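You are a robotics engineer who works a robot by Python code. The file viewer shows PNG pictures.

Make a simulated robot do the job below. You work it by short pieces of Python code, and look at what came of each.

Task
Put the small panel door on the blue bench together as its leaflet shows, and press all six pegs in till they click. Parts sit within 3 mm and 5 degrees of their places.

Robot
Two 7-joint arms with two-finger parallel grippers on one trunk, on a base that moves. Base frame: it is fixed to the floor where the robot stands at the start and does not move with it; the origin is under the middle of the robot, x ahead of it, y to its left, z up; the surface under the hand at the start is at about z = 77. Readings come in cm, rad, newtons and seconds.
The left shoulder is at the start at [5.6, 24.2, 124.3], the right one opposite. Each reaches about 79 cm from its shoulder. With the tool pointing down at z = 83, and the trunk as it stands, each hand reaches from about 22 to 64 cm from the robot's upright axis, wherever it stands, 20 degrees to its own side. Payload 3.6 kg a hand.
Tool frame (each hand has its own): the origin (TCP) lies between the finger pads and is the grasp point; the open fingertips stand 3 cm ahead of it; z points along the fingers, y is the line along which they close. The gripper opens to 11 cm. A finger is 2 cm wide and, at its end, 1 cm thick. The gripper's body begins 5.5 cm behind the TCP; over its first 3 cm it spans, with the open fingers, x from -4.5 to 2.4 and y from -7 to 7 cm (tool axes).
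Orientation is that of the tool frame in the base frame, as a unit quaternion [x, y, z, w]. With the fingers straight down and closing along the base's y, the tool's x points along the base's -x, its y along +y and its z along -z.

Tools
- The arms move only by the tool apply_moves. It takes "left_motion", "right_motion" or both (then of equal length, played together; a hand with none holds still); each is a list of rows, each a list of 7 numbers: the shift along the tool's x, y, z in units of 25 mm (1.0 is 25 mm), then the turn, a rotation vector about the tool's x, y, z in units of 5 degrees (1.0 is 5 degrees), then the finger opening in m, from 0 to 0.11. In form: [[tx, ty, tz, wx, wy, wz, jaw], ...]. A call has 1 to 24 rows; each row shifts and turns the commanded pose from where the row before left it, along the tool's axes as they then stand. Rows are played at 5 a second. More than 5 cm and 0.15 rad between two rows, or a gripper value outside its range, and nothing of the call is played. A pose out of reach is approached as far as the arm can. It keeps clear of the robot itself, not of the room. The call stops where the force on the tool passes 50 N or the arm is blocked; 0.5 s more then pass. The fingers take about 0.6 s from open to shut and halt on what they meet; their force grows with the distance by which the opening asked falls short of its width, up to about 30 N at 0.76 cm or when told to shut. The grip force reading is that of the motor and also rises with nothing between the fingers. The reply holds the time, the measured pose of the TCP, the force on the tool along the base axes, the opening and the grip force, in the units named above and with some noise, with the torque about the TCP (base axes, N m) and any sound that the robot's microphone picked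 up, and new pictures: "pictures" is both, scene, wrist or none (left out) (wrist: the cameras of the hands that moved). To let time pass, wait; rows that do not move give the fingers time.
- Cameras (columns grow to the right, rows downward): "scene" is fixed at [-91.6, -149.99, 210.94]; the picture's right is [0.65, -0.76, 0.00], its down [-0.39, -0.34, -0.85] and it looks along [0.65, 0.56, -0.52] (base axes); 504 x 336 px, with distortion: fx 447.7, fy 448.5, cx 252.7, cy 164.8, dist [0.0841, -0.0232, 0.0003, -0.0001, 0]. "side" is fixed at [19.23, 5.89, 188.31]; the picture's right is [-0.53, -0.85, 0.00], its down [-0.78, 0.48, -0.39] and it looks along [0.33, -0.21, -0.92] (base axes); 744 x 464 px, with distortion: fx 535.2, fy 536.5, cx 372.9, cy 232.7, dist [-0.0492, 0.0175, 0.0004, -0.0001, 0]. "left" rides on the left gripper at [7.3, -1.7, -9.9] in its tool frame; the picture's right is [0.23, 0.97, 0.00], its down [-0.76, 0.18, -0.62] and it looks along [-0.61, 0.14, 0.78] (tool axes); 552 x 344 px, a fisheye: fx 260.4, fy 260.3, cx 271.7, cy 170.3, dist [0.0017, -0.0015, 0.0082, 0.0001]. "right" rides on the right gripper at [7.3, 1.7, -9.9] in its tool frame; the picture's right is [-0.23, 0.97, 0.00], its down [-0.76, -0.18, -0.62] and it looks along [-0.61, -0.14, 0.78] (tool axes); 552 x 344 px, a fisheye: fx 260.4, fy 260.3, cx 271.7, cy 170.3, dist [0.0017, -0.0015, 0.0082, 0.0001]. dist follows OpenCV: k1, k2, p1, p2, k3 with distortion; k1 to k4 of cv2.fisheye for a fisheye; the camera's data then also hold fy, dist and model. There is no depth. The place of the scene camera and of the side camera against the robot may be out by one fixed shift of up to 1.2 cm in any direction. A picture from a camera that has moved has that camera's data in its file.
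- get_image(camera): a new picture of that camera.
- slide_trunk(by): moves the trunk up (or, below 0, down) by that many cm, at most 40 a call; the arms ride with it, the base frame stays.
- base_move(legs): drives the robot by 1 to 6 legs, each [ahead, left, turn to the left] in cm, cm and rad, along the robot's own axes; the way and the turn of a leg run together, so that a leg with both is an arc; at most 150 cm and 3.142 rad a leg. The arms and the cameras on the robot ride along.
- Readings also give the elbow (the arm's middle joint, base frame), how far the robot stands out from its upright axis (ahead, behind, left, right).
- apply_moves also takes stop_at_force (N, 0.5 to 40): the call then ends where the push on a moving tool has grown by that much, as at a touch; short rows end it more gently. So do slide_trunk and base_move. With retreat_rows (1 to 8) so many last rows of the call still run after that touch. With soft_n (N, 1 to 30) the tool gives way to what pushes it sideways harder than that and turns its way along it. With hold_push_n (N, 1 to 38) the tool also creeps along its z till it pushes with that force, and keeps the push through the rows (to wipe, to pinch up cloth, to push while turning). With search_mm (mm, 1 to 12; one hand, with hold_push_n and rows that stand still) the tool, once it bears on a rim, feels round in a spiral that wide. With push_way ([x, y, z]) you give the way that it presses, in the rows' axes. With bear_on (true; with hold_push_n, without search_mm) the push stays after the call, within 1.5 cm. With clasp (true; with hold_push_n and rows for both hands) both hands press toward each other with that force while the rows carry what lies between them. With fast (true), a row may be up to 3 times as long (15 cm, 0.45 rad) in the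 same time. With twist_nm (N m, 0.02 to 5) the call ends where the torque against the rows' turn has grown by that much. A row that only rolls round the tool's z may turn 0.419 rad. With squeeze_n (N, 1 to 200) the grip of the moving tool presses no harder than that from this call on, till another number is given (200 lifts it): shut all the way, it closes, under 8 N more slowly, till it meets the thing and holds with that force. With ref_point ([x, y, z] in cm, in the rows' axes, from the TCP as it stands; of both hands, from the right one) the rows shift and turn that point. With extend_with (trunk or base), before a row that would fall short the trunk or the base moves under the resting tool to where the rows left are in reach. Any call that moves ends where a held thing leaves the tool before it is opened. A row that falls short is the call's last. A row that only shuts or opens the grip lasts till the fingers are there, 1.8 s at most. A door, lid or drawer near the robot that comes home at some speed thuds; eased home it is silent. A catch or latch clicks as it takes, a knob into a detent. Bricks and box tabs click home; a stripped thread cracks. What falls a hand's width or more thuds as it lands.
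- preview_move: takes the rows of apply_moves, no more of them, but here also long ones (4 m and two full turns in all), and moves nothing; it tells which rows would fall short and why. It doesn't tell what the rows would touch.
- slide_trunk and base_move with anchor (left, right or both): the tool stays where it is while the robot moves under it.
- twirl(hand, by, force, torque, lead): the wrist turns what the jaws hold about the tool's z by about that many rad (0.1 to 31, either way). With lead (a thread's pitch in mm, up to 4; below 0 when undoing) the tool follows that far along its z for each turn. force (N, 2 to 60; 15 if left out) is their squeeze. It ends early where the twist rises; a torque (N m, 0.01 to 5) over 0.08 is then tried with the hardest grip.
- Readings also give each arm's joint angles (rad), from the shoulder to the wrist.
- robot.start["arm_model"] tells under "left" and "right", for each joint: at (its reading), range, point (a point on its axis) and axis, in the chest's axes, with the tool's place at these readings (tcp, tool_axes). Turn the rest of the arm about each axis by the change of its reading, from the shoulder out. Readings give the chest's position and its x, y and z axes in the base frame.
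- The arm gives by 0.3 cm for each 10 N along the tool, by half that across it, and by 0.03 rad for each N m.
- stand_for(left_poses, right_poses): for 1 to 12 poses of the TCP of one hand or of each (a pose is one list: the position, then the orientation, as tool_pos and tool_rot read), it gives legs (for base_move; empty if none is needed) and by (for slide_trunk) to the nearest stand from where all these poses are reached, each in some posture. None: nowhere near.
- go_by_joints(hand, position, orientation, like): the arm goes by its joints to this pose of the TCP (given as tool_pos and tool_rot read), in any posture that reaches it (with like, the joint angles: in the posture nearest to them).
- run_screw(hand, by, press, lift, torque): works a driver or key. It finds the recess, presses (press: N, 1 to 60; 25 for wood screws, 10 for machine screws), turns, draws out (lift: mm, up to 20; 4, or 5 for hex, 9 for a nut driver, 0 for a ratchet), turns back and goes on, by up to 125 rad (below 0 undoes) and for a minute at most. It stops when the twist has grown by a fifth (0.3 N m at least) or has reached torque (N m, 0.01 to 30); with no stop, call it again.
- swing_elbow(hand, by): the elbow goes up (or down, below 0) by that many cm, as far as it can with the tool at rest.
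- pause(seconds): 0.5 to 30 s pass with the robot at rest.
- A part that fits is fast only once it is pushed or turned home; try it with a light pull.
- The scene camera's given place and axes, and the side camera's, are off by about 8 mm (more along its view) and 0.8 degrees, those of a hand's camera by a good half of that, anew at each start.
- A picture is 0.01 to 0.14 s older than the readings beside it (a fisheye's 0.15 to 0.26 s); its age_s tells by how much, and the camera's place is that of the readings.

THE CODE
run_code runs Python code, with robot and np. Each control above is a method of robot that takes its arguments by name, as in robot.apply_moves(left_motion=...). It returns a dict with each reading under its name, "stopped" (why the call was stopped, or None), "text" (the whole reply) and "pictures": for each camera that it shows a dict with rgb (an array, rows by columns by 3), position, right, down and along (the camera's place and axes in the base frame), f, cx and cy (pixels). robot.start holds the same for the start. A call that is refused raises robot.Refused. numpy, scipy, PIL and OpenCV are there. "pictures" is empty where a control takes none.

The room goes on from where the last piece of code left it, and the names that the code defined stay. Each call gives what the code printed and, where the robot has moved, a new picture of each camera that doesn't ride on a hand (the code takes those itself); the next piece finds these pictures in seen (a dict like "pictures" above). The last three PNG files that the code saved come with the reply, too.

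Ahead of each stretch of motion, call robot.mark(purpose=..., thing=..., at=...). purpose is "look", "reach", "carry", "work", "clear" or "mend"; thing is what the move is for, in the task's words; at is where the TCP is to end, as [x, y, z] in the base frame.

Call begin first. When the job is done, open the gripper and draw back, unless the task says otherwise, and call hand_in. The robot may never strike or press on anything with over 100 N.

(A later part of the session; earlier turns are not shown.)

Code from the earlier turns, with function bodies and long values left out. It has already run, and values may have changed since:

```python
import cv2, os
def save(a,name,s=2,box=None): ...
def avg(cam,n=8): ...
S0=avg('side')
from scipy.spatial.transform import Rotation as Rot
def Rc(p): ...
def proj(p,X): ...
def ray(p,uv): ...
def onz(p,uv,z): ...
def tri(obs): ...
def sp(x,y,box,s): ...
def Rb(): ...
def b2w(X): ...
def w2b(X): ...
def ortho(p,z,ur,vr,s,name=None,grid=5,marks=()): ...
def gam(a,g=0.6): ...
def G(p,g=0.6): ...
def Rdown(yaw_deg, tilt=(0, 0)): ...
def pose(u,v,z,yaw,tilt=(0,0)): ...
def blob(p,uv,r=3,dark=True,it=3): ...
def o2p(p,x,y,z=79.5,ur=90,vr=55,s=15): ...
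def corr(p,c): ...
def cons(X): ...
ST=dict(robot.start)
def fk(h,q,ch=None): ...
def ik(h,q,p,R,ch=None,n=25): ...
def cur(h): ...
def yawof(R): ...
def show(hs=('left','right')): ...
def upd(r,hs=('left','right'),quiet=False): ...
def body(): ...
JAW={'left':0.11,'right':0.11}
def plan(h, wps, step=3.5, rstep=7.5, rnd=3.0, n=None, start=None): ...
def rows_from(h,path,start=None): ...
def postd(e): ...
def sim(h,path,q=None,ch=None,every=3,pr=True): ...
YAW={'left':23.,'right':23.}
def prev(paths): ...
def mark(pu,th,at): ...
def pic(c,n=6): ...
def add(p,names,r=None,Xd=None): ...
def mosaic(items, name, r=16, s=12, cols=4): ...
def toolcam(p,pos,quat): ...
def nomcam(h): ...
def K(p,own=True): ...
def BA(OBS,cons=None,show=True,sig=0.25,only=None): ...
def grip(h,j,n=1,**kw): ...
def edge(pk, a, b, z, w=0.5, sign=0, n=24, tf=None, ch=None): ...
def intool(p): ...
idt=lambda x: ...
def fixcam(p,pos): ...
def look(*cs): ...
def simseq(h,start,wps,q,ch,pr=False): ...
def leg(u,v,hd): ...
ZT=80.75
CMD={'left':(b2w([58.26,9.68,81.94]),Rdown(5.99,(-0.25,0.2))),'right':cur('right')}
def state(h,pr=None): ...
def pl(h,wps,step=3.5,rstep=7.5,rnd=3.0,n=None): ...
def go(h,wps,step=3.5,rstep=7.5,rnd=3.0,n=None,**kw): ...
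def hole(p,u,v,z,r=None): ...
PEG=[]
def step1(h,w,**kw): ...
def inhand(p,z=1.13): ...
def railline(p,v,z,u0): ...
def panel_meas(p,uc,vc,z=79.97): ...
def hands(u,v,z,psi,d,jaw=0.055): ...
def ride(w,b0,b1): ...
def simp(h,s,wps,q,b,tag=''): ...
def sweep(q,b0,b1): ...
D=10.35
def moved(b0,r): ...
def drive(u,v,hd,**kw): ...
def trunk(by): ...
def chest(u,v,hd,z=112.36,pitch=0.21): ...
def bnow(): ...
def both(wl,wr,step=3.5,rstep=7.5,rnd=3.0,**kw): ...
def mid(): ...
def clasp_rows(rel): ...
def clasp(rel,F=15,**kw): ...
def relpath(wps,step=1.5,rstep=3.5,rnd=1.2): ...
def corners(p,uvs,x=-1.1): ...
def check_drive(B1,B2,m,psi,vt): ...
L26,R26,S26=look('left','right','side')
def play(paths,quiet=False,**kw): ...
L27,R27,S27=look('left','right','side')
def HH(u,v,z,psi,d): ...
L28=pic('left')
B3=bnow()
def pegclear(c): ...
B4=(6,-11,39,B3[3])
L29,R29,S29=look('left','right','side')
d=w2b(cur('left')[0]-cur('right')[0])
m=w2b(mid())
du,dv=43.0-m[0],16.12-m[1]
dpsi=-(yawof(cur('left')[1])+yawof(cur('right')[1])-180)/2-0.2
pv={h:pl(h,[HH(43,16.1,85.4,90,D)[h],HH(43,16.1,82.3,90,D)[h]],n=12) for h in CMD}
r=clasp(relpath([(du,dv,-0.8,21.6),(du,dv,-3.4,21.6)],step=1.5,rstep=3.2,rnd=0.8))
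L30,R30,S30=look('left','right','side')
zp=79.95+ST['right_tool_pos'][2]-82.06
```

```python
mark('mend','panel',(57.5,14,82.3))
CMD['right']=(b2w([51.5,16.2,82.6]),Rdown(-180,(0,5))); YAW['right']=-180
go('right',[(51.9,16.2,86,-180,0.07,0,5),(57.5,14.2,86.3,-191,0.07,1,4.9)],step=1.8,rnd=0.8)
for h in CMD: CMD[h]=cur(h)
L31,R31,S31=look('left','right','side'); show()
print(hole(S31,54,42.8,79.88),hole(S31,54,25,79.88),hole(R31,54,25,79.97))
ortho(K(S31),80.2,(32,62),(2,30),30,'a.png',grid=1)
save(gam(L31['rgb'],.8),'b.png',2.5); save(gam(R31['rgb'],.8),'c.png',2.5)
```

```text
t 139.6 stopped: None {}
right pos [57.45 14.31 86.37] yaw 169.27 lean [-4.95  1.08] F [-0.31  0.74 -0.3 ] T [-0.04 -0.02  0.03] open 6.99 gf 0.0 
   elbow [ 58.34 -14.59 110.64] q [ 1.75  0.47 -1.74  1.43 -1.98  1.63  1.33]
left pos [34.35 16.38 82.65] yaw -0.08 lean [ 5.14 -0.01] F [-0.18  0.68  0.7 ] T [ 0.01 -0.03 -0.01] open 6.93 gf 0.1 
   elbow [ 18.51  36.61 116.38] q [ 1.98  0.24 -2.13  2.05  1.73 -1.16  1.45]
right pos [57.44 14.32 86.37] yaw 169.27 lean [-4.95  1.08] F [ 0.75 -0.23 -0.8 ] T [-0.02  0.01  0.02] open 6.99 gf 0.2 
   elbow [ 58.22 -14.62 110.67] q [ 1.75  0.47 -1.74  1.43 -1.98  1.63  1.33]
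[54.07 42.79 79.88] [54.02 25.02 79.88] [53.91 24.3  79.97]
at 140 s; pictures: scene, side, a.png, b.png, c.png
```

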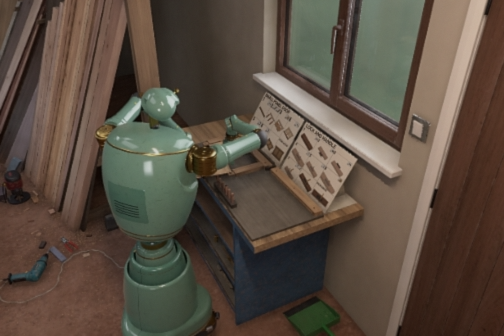

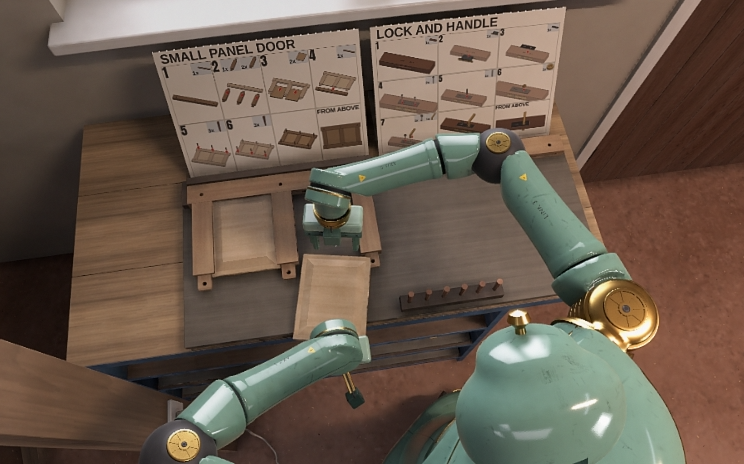

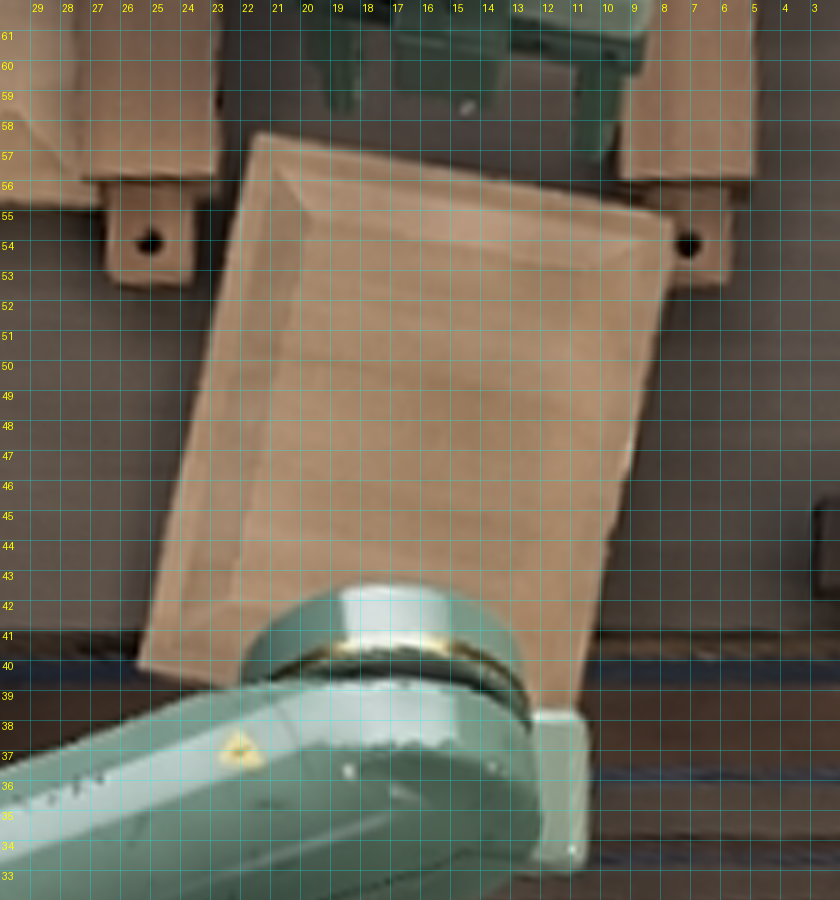

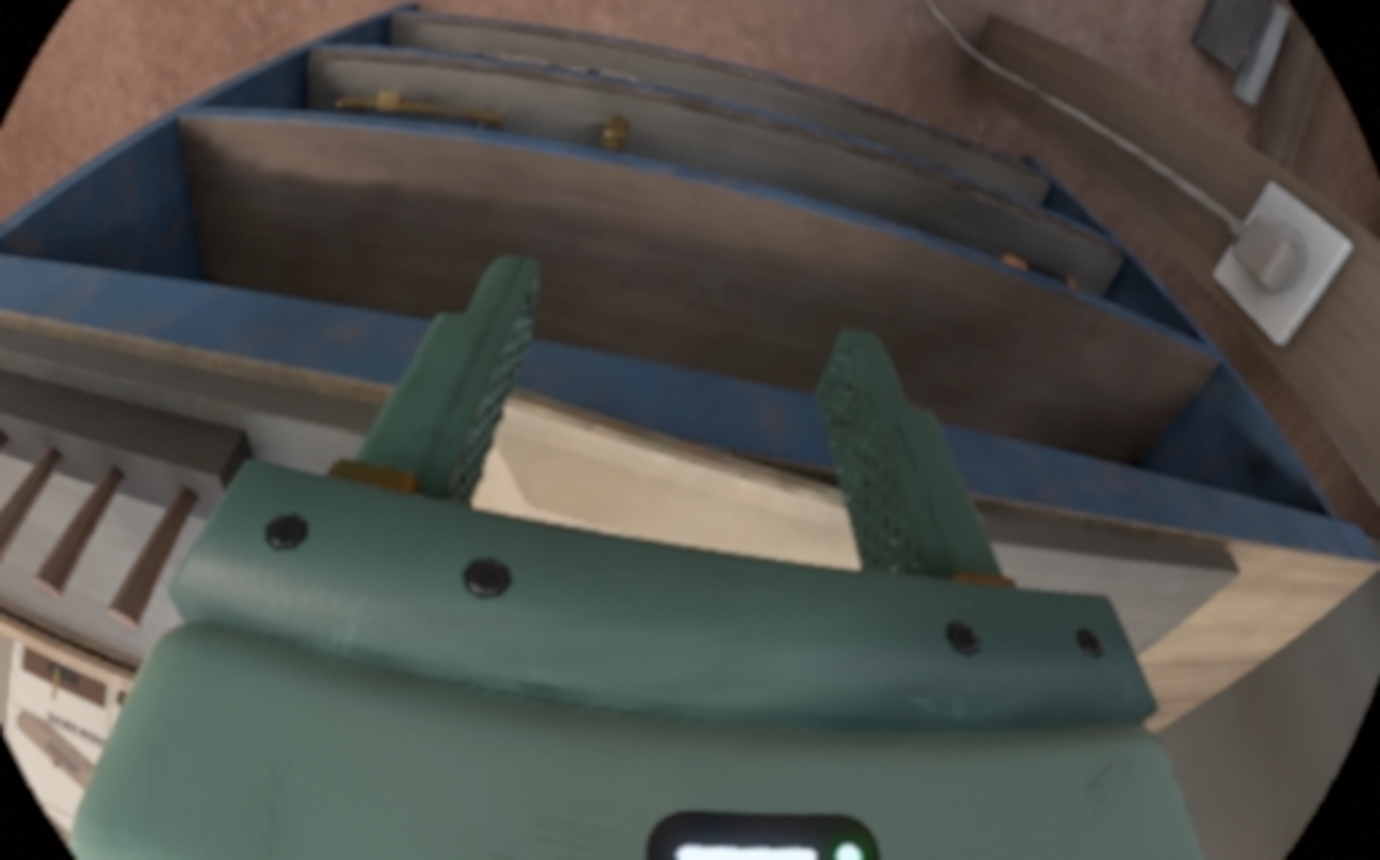

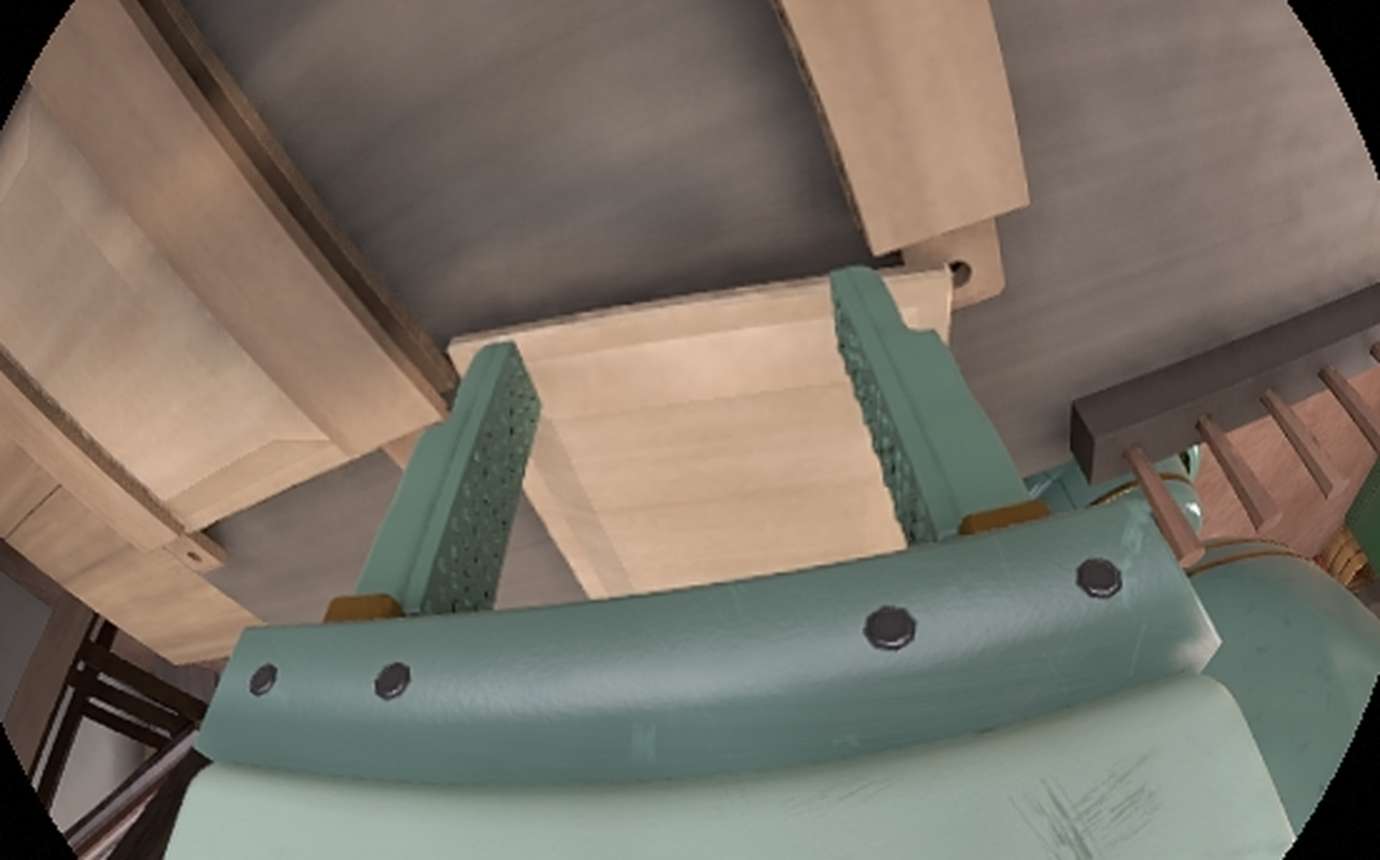

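```python
def so(p,x,y,z,ur,vr,s): return proj(K(p),b2w([ur-(y+.5)/s,vr-(x+.5)/s,z]))
for a,b in (((254,131),(449,346)),((677,219),(953,271))):
    Xp,e=tri([(K(S31),so(S31,*a,80.2,62,30,30)),(K(R31),(np.array(b)+.5)/2.5-.5)]); print(w2b(Xp),e)
print(w2b(onz(K(S31),so(S31,138,666,80.2,62,30,30),79.85)))
pc=(47.2,16.4); ps=78.2
a=hands(*pc,0,ps,D+.4,0.055); a['left'][2]=81.9; a['right'][2]=82.5; a['left'][4]=0.07
ar=list(a['right']); ar[2]=85.3
play({'right':pl('right',[ar],n=3),'left':pl('left',[a['left']],n=7)[:3]},quiet=True)
both([a['left']],[a['right']],step=1.2)
assert max(abs(ST[h+'_contact_force'][2]) for h in CMD)<5
r=clasp([(0,0,0,0)]*8,F=18)
L32=pic('left'); R32=pic('right')
save(np.vstack([gam(L32['rgb'][60:260],.8),gam(R32['rgb'][60:260],.8)]),'a.png',2.5)
```

```text
[57.68 21.52 80.02] [array([0.1, 0. ]), array([-0.2,  0. ])]
[54.51  7.41 80.69] [array([ 0.2, -0.1]), array([-0.5,  0.2])]
[39.86 25.42 79.85]
t 142.4 stopped: None {}
left pos [36.77 18.54 81.79] yaw -11.46 lean [ 4.72 -1.14] F [0.08 0.58 0.6 ] T [ 0.02 -0.   -0.01] open 6.93 gf 0.1 
   elbow [ 18.1   37.43 115.03] q [ 1.93  0.27 -2.11  1.92  1.78 -1.16  1.09]
right pos [57.69 14.17 82.52] yaw 168.32 lean [-4.94  1.13] F [ 0.38 -0.38 -1.1 ] T [ 0.03 -0.02  0.06] open 5.49 gf 0.0 
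   elbow [ 58.19 -14.37 108.37] q [ 1.67  0.46 -1.75  1.39 -2.    1.56  1.36]
t 144.1 stopped: None {'left_mean force': [-12.88, 8.48, 0.44], 'right_mean force': [12.63, -7.36, 0.17]}
left pos [37.12 18.36 81.65] yaw -11.68 lean [ 3.67 -1.02] F [-18.28   2.92   0.8 ] T [ 0.    0.35 -0.07] open 6.94 gf 0.6 
   elbow [ 18.45  36.87 114.97] q [ 1.92  0.25 -2.1   1.89  1.82 -1.18  1.07]
right pos [57.38 14.22 82.4 ] yaw 167.86 lean [-3.57  1.27] F [17.44 -1.97  0.1 ] T [ 0.01 -0.43 -0.04] open 5.51 gf 0.6 
   elbow [ 58.18 -14.28 108.35] q [ 1.67  0.46 -1.75  1.41 -2.03  1.55  1.4 ]
mid [47.25 16.29 82.03] span 20.69 psi 78.44 dz -0.75
at 144 s; pictures: scene, side, a.png
```

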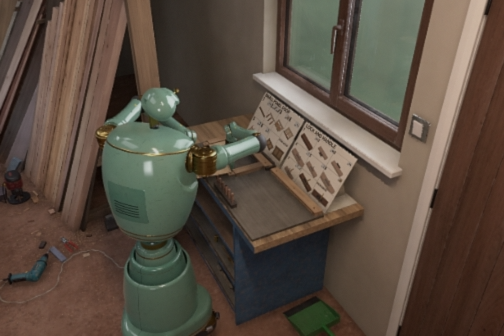

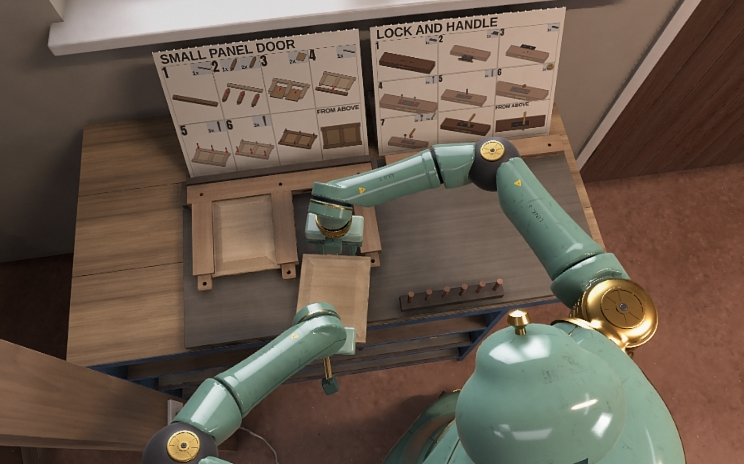

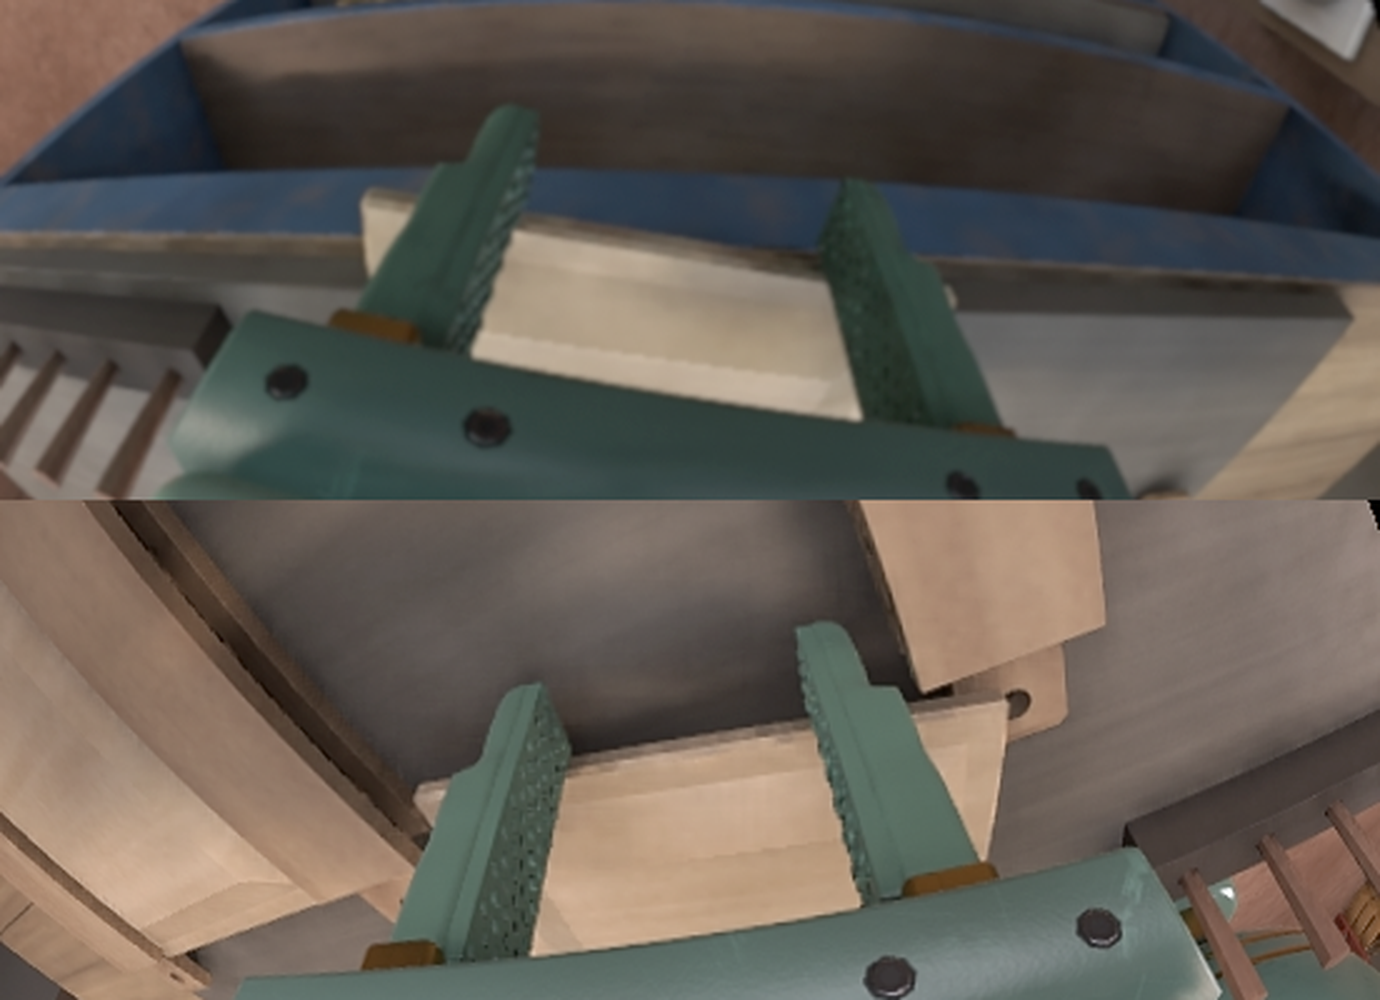

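```python
def relR(w): return Rot.from_rotvec(b2w(np.radians([w[4],w[5],0])))*Rot.from_euler('z',np.radians(w[3]))
def clasp_rows(rel):
    out={}
    for h in CMD:
        R0=CMD[h][1]; rows=[]; pr=np.zeros(6)
        for w in rel:
            R=relR(pr)*R0; R1=relR(w)*R0
            rows.append([float(x) for x in list(R.inv().apply(b2w((w-pr)[:3]))/2.5)+list(np.degrees((R.inv()*R1).as_rotvec())/5)+[JAW[h]]]); pr=w
        out[h+'_motion']=rows
    out['ref_point']=[float(x) for x in cur('right')[1].inv().apply(mid()-cur('right')[0])]
    return out
def clasp(rel,F=18,**kw):
    rel=np.array([list(w)+[0]*(6-len(w)) for w in rel],float)
    r=upd(robot.apply_moves(**clasp_rows(rel),hold_push_n=F,clasp=True,**kw))
    for h in CMD:
        YAW[h]+=rel[-1][3]; CMD[h]=cur(h) if r['stopped'] else (cur(h)[0],relR(rel[-1])*CMD[h][1])
    d=w2b(cur('left')[0]-cur('right')[0]); print('mid',w2b(mid()),'span %.2f psi %.2f dz %.2f'%(np.linalg.norm(d),np.degrees(np.arctan2(-d[0],d[1])),d[2]))
    return r
def relpath(wps,step=1.5,rstep=3.5,rnd=1.2):
    return plan('left',[list(w[:4])+[0]+list(w[4:]) for w in wps],step,rstep,rnd,start=[0,0,0,0,0])[:,[0,1,2,3,5,6]]
mark('mend','panel',hands(45.3,16.05,82,90,D)['right'])
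r=clasp(relpath([(0,0,0.5,0,0,0),(-1.7,0,0.6,3,0.5,0.2),(-2.0,-0.42,0.55,11.9,2,0.6)],step=0.45,rstep=1.3,rnd=0.3))
L33,R33,S33=look('left','right','side'); show()
zp=80.75
print(edge(K(S33),(46,8.75),(52,8.75),zp,sign=1),edge(K(S33),(46,23.4),(52,23.4),zp,sign=-1))
print(hole(S33,54,25,79.88),hole(S33,54,7.1,79.88),hole(R33,54,25,79.97),hole(R33,54,7.1,79.97))
ortho(K(S33),zp,(32,62),(2,30),30,'a.png',grid=1)
save(gam(R33['rgb'],.8),'c.png',2.5)
```

```text
t 147.3 stopped: None {}
left pos [34.79 16.07 82.18] yaw -0.13 lean [3.28 1.71] F [-16.77  -0.14  -2.1 ] T [ 0.03  0.36 -0.05] open 6.94 gf 0.1 
   elbow [ 19.78  35.42 116.7 ] q [ 1.98  0.18 -2.14  2.    1.78 -1.19  1.45]
right pos [55.54 16.11 82.81] yaw 179.65 lean [-4.11  1.87] F [17.9   0.29 -2.5 ] T [-0.03 -0.46  0.03] open 5.51 gf 0.8 
   elbow [ 57.81 -12.74 108.44] q [ 1.68  0.41 -1.75  1.41 -2.01  1.54  1.24]
mid [45.16 16.09 82.5 ] span 20.76 psi 90.10 dz -0.63
left pos [34.78 16.07 82.18] yaw -0.13 lean [3.28 1.71] F [-17.57  -0.8   -2.2 ] T [ 0.12  0.34 -0.1 ] open 6.94 gf 0.7 
   elbow [ 19.78  35.42 116.7 ] q [ 1.98  0.18 -2.14  2.    1.78 -1.19  1.45]
right pos [55.53 16.12 82.81] yaw 179.76 lean [-4.11  1.86] F [17.75  0.12 -2.3 ] T [-0.07 -0.48  0.01] open 5.51 gf 0.0 
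   elbow [ 57.81 -12.74 108.44] q [ 1.68  0.41 -1.75  1.41 -2.01  1.54  1.24]
(array([46.  ,  8.78]), array([52.  ,  8.79]), 0.1, 0.042) (array([46.  , 23.36]), array([52.  , 23.36]), -0.01, 0.015)
[54.04 25.03 79.88] [53.95  7.03 79.88] [53.97 25.16 79.97] [53.91  7.1  79.97]
at 148 s; pictures: scene, side, a.png, c.png
```

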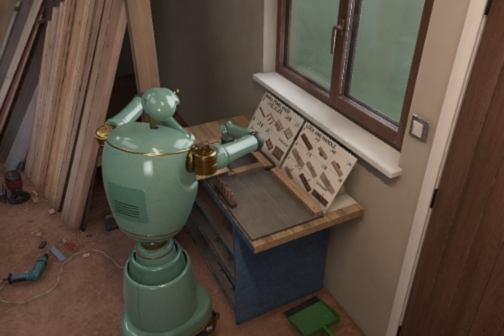

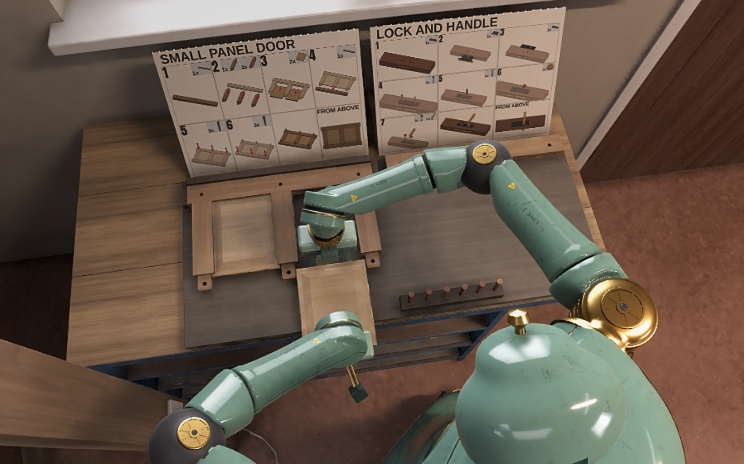

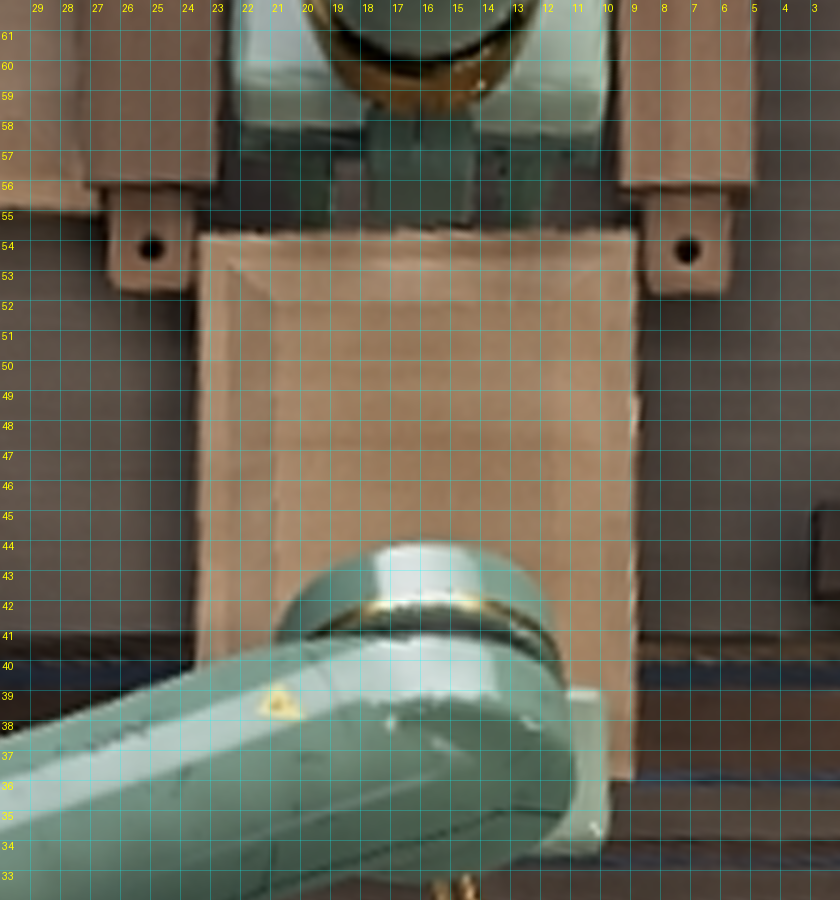

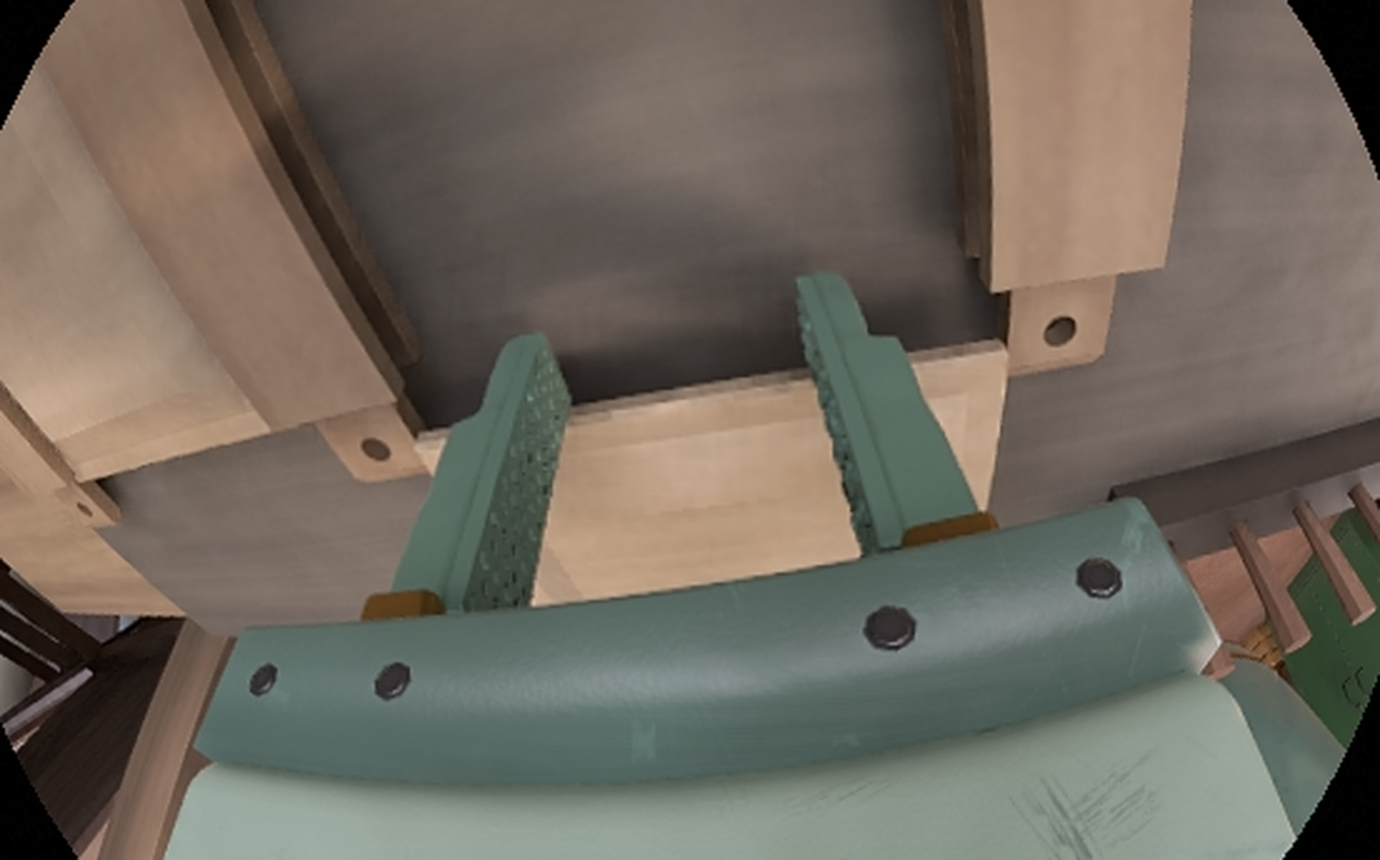

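```python
r=clasp(relpath([(0.6,-0.02,-0.65,0,0,0)],step=0.3))
mark('clear','panel',(66,-12,90))
sr=state('right'); sl=state('left')
pr=pl('right',[(sr[0]+1.5,sr[1],sr[2]+0.1,*sr[3:]),(sr[0]+1.5,sr[1],86.5,*sr[3:]),(70,-17,92,-262,0.06,0,0)],step=3.3,rstep=8,rnd=0.8)
pr=np.vstack([[sr[0]+.45,*sr[1:]],[sr[0]+0.9,*sr[1:]],[sr[0]+1.3,*sr[1:]],pr[1:]]); print(pr[:6,:3])
pq=np.array([sl]*len(pr)); pq[0,0]-=0.45; pq[1:,0]-=0.9; pq[3:,2]=82.1; pq[3:,3]=0; pq[3:,5]=0; pq[3:,6]=-5
play({'left':pq,'right':pr})
for h in CMD: CMD[h]=(cur(h)[0],CMD[h][1])
L34,R34,S34=look('left','right','side')
zp=79.95
print(edge(K(S34),(46,8.75),(52,8.75),zp,sign=1),edge(K(S34),(46,23.4),(52,23.4),zp,sign=-1),edge(K(S34),(55,10),(55,22),zp,sign=1))
print(hole(S34,54,25,79.88),hole(S34,54,7.1,79.88))
ortho(K(S34),zp,(32,62),(2,30),30,'a.png',grid=1); save(gam(R34['rgb'],.8),'c.png',2.5)
```

```text
t 149.2 stopped: None {}
left pos [35.37 15.94 81.67] yaw 0.01 lean [3.3 1.6] F [-18.71  -0.41  -0.3 ] T [ 0.17  0.4  -0.07] open 6.94 gf 0.1 
   elbow [ 20.34  35.19 116.25] q [ 1.96  0.17 -2.14  1.97  1.78 -1.18  1.44]
right pos [56.16 16.04 82.27] yaw 179.77 lean [-4.13  1.98] F [18.22 -0.23 -0.9 ] T [-0.09 -0.43 -0.03] open 5.51 gf 0.2 
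   elbow [ 57.47 -12.63 108.2 ] q [ 1.67  0.4  -1.76  1.38 -2.01  1.53  1.22]
mid [45.77 15.99 81.97] span 20.79 psi 90.26 dz -0.60
[[56.61 16.04 82.27]
 [57.06 16.04 82.27]
 [57.46 16.04 82.27]
 [57.66 16.04 84.05]
 [57.91 15.36 86.61]
 [59.01 12.42 87.1 ]]
t 153.0 stopped: None {}
left pos [35.21 16.02 82.3 ] yaw 0.16 lean [4.76 0.15] F [-0.45  0.03 -0.2 ] T [0.   0.   0.01] open 6.93 gf 0.1 
   elbow [ 19.25  36.07 116.22] q [ 1.97  0.21 -2.13  2.    1.75 -1.16  1.44]
right pos [ 69.19 -17.01  91.98] yaw 97.79 lean [ 0.26 -0.01] F [ 1.21 -0.03  0.8 ] T [-0.03  0.02  0.02] open 6.11 gf 0.1 
   elbow [ 54.21 -42.27 112.33] q [ 1.84  1.38 -1.68  1.84 -2.16  1.84  1.99]
(array([46.  ,  8.86]), array([52.  ,  8.83]), -0.23, 0.03) (array([46.  , 23.43]), array([52.  , 23.39]), -0.35, 0.022) (array([54.83, 10.  ]), array([54.9, 22. ]), 89.66, 0.03)
[54.02 25.02 79.88] [53.94  7.02 79.88]
at 153 s; pictures: scene, side, a.png, c.png
```

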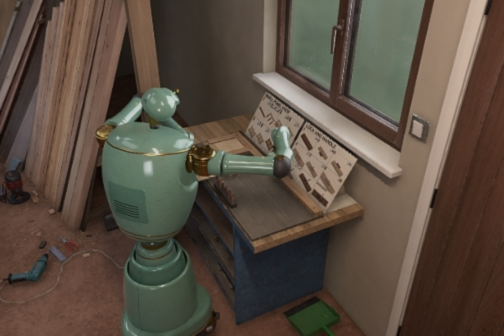

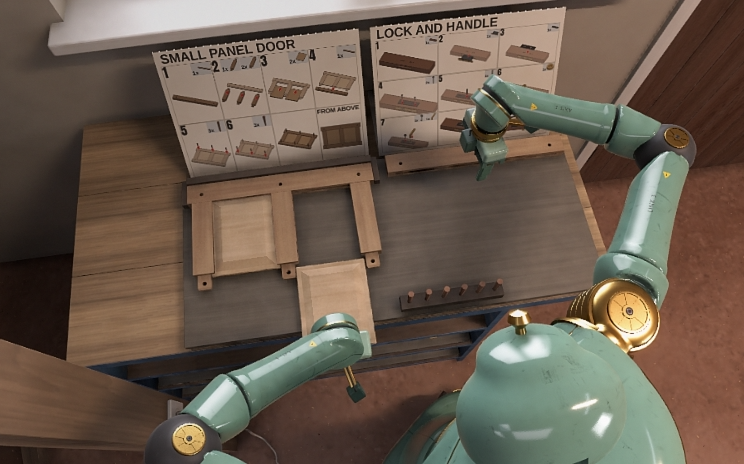

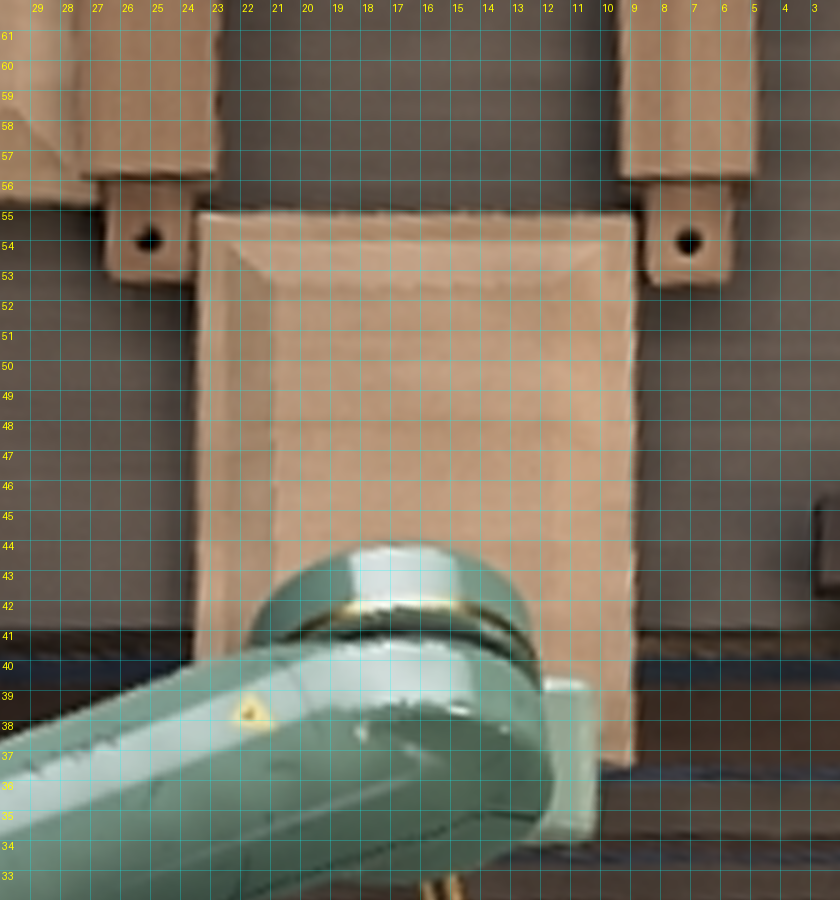

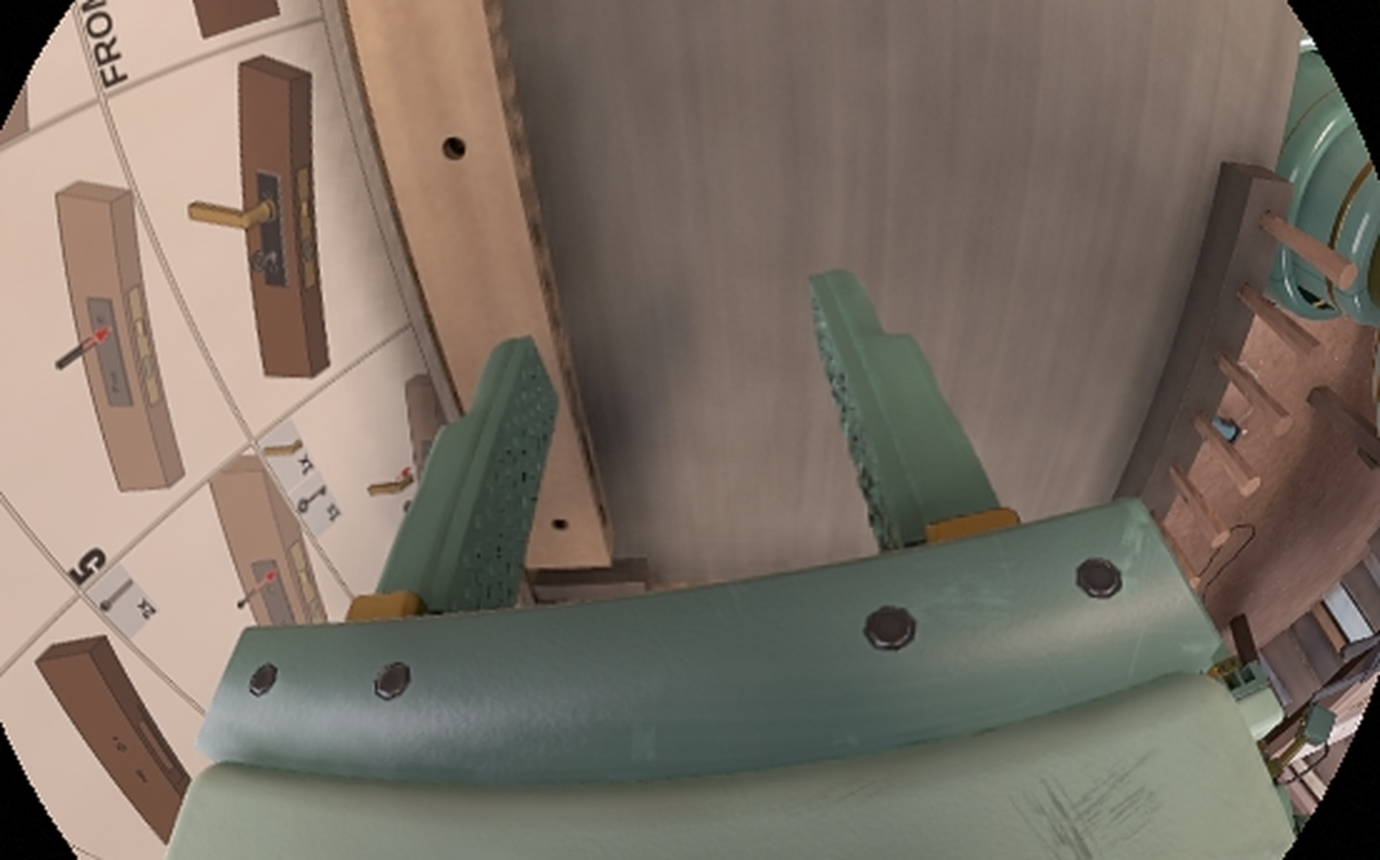

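```python
mark('work','panel',(54.1,16.06,82.15))
r=go('left',[(35.8,16.04,82.15,0.1,0.07,0,-5),(39,16.06,82.17,0,0.07,0,-5)],step=0.45,rnd=0.3,stop_at_force=8)
if not r['stopped']:
    r=go('left',[(54.6,16.08,82.17,0,0.07,0,-5)],step=0.8,stop_at_force=14)
L35,S35=look('left','side'); show(['left'])
print(edge(K(L35),(55.3,14),(55.3,18),79.95,sign=-1,w=1))
print(hole(S35,54,42.8,79.88),hole(S35,54,25,79.88),hole(S35,54,7.1,79.88),hole(L35,54,25,79.95),hole(L35,54,7.1,79.95))
save(gam(L35['rgb'],.8),'b.png',2.5); ortho(K(S35),80.75,(46,82),(0,50),28,'a.png',grid=2);
```

```text
t 156.0 stopped: None {}
left pos [39.09 16.2  82.2 ] yaw 0.16 lean [4.76 0.15] F [-1.86 -1.    1.2 ] T [-0.01  0.05  0.05] open 6.93 gf 0.1 
   elbow [ 20.6   34.89 115.26] q [ 1.94  0.15 -2.1   1.84  1.83 -1.18  1.33]
t 163.2 stopped: stopped in row 22 (left hand): the force on the tool changed by as much as was asked; the commanded pose now lies on the row's line, as far along as the tool got {'stopped in row 22 (left hand)': "the force on the tool changed by as much as was asked; the commanded pose now lies on the row's line, as far along as the tool got"}
left pos [54.2  16.04 82.1 ] yaw 0.03 lean [4.4  0.19] F [-6.67  0.88  0.5 ] T [ 0.01  0.16 -0.05] open 6.91 gf 0.1 
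   elbow [ 26.74  25.56 109.84] q [ 1.74 -0.2  -1.95  0.97  2.11 -1.39  0.87]
left pos [54.2  16.04 82.1 ] yaw 0.03 lean [4.29 0.17] F [-7.66  1.43 -1.  ] T [ 0.03  0.2  -0.07] open 6.91 gf 0.0 
   elbow [ 26.74  25.56 109.84] q [ 1.74 -0.2  -1.95  0.96  2.11 -1.39  0.87]
(array([55.74, 14.  ]), array([55.02, 18.  ]), 100.18, 0.203)
[54.05 42.77 79.88] [55.53 25.68 79.88] [53.94  7.02 79.88] [54.26 25.12 79.95] [54.09  6.96 79.95]
at 164 s; pictures: scene, side, b.png, a.png
```

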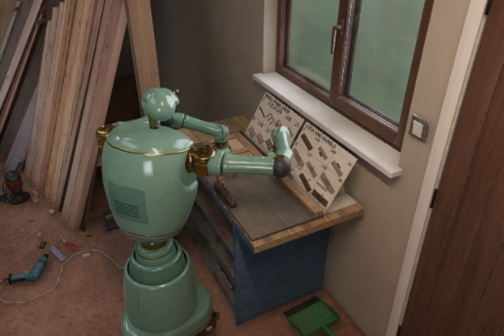

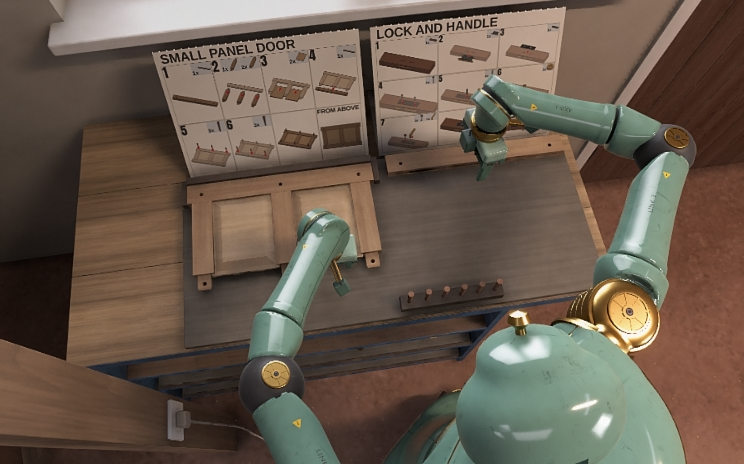

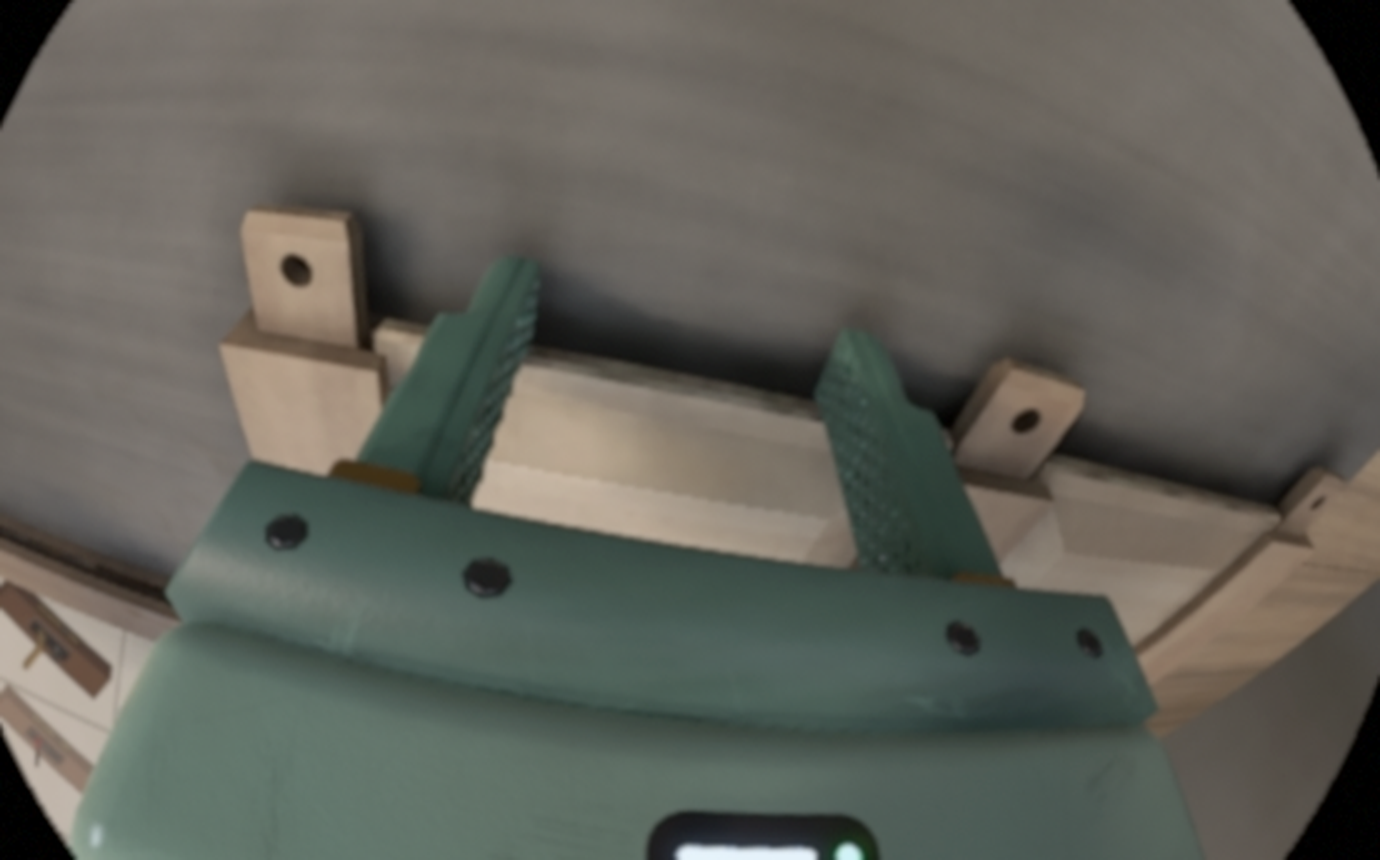

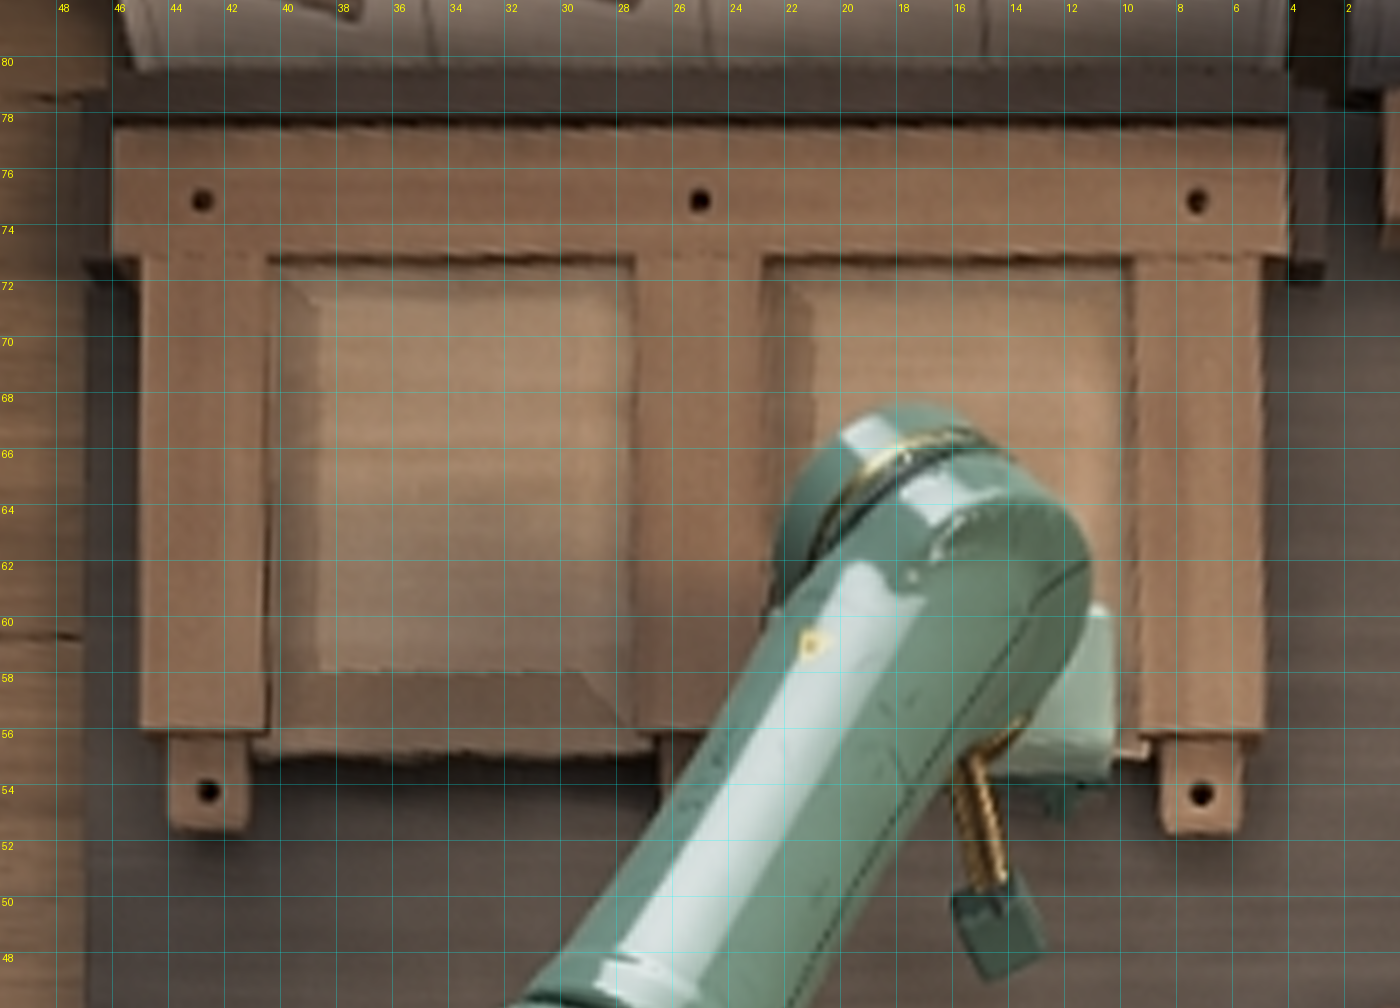

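```python
def leafimg(p,a,b,vr=(-27,-12),zr=(82,93),s=12):
    vs=np.arange(vr[1],vr[0],-1/s); zs=np.arange(zr[1],zr[0],-1/s); V,Z=np.meshgrid(vs,zs)
    m=proj(K(p),b2w(np.stack([a+b*(Z-79),V,Z],-1))).astype(np.float32)
    return cv2.remap(p['rgb'],m[...,0],m[...,1],cv2.INTER_LINEAR)
def nrm(a):
    g=a.astype(np.float32).mean(2); g=cv2.GaussianBlur(g,(0,0),2)-cv2.GaussianBlur(g,(0,0),12); return (g-g.mean())/g.std()
from scipy.optimize import minimize
for p,q in ((R34,S27),(R34,L28),(L28,S26)):
    q=S0 if q['cam']=='side' else q
    f=lambda x:-(nrm(leafimg(p,*x))*nrm(leafimg(q,*x))).mean()
    x0=min(((a,b) for a in np.arange(79,83,.25) for b in (.3,.35,.4,.45,.5)),key=f); s=minimize(f,x0,method='Nelder-Mead'); print(s.x,s.fun)
for p in (R34,S0): print(edge(K(p),(74.3,-25),(74.3,-14),ZT,sign=-1,w=.35),edge(K(p),(78.8,-25),(78.8,-14),ZT,sign=1,w=.4,ch=[1,0,-1.]))
print(hole(R34,76.26,-20.5,80.7),hole(R34,76.26,-2.7,80.7))
ortho(K(R34),ZT,(68,86),(-28,4),40,'a.png',grid=1);
```

```text
[81.4   0.59] -0.7227070331573486
[81.24  0.62] -0.28040969371795654
[80.72  0.74] -0.3817492425441742
(array([ 74.39, -25.  ]), array([ 74.37, -14.  ]), 90.1, 0.009) (array([ 78.92, -25.  ]), array([ 78.88, -14.  ]), 90.2, 0.008)
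(array([ 74.29, -25.  ]), array([ 74.23, -14.  ]), 90.32, 0.054) (array([ 78.81, -25.  ]), array([ 78.79, -14.  ]), 90.08, 0.019)
[ 76.3  -20.36  80.7 ] [76.31 -2.6  80.7 ]
at 164 s; pictures: a.png
```

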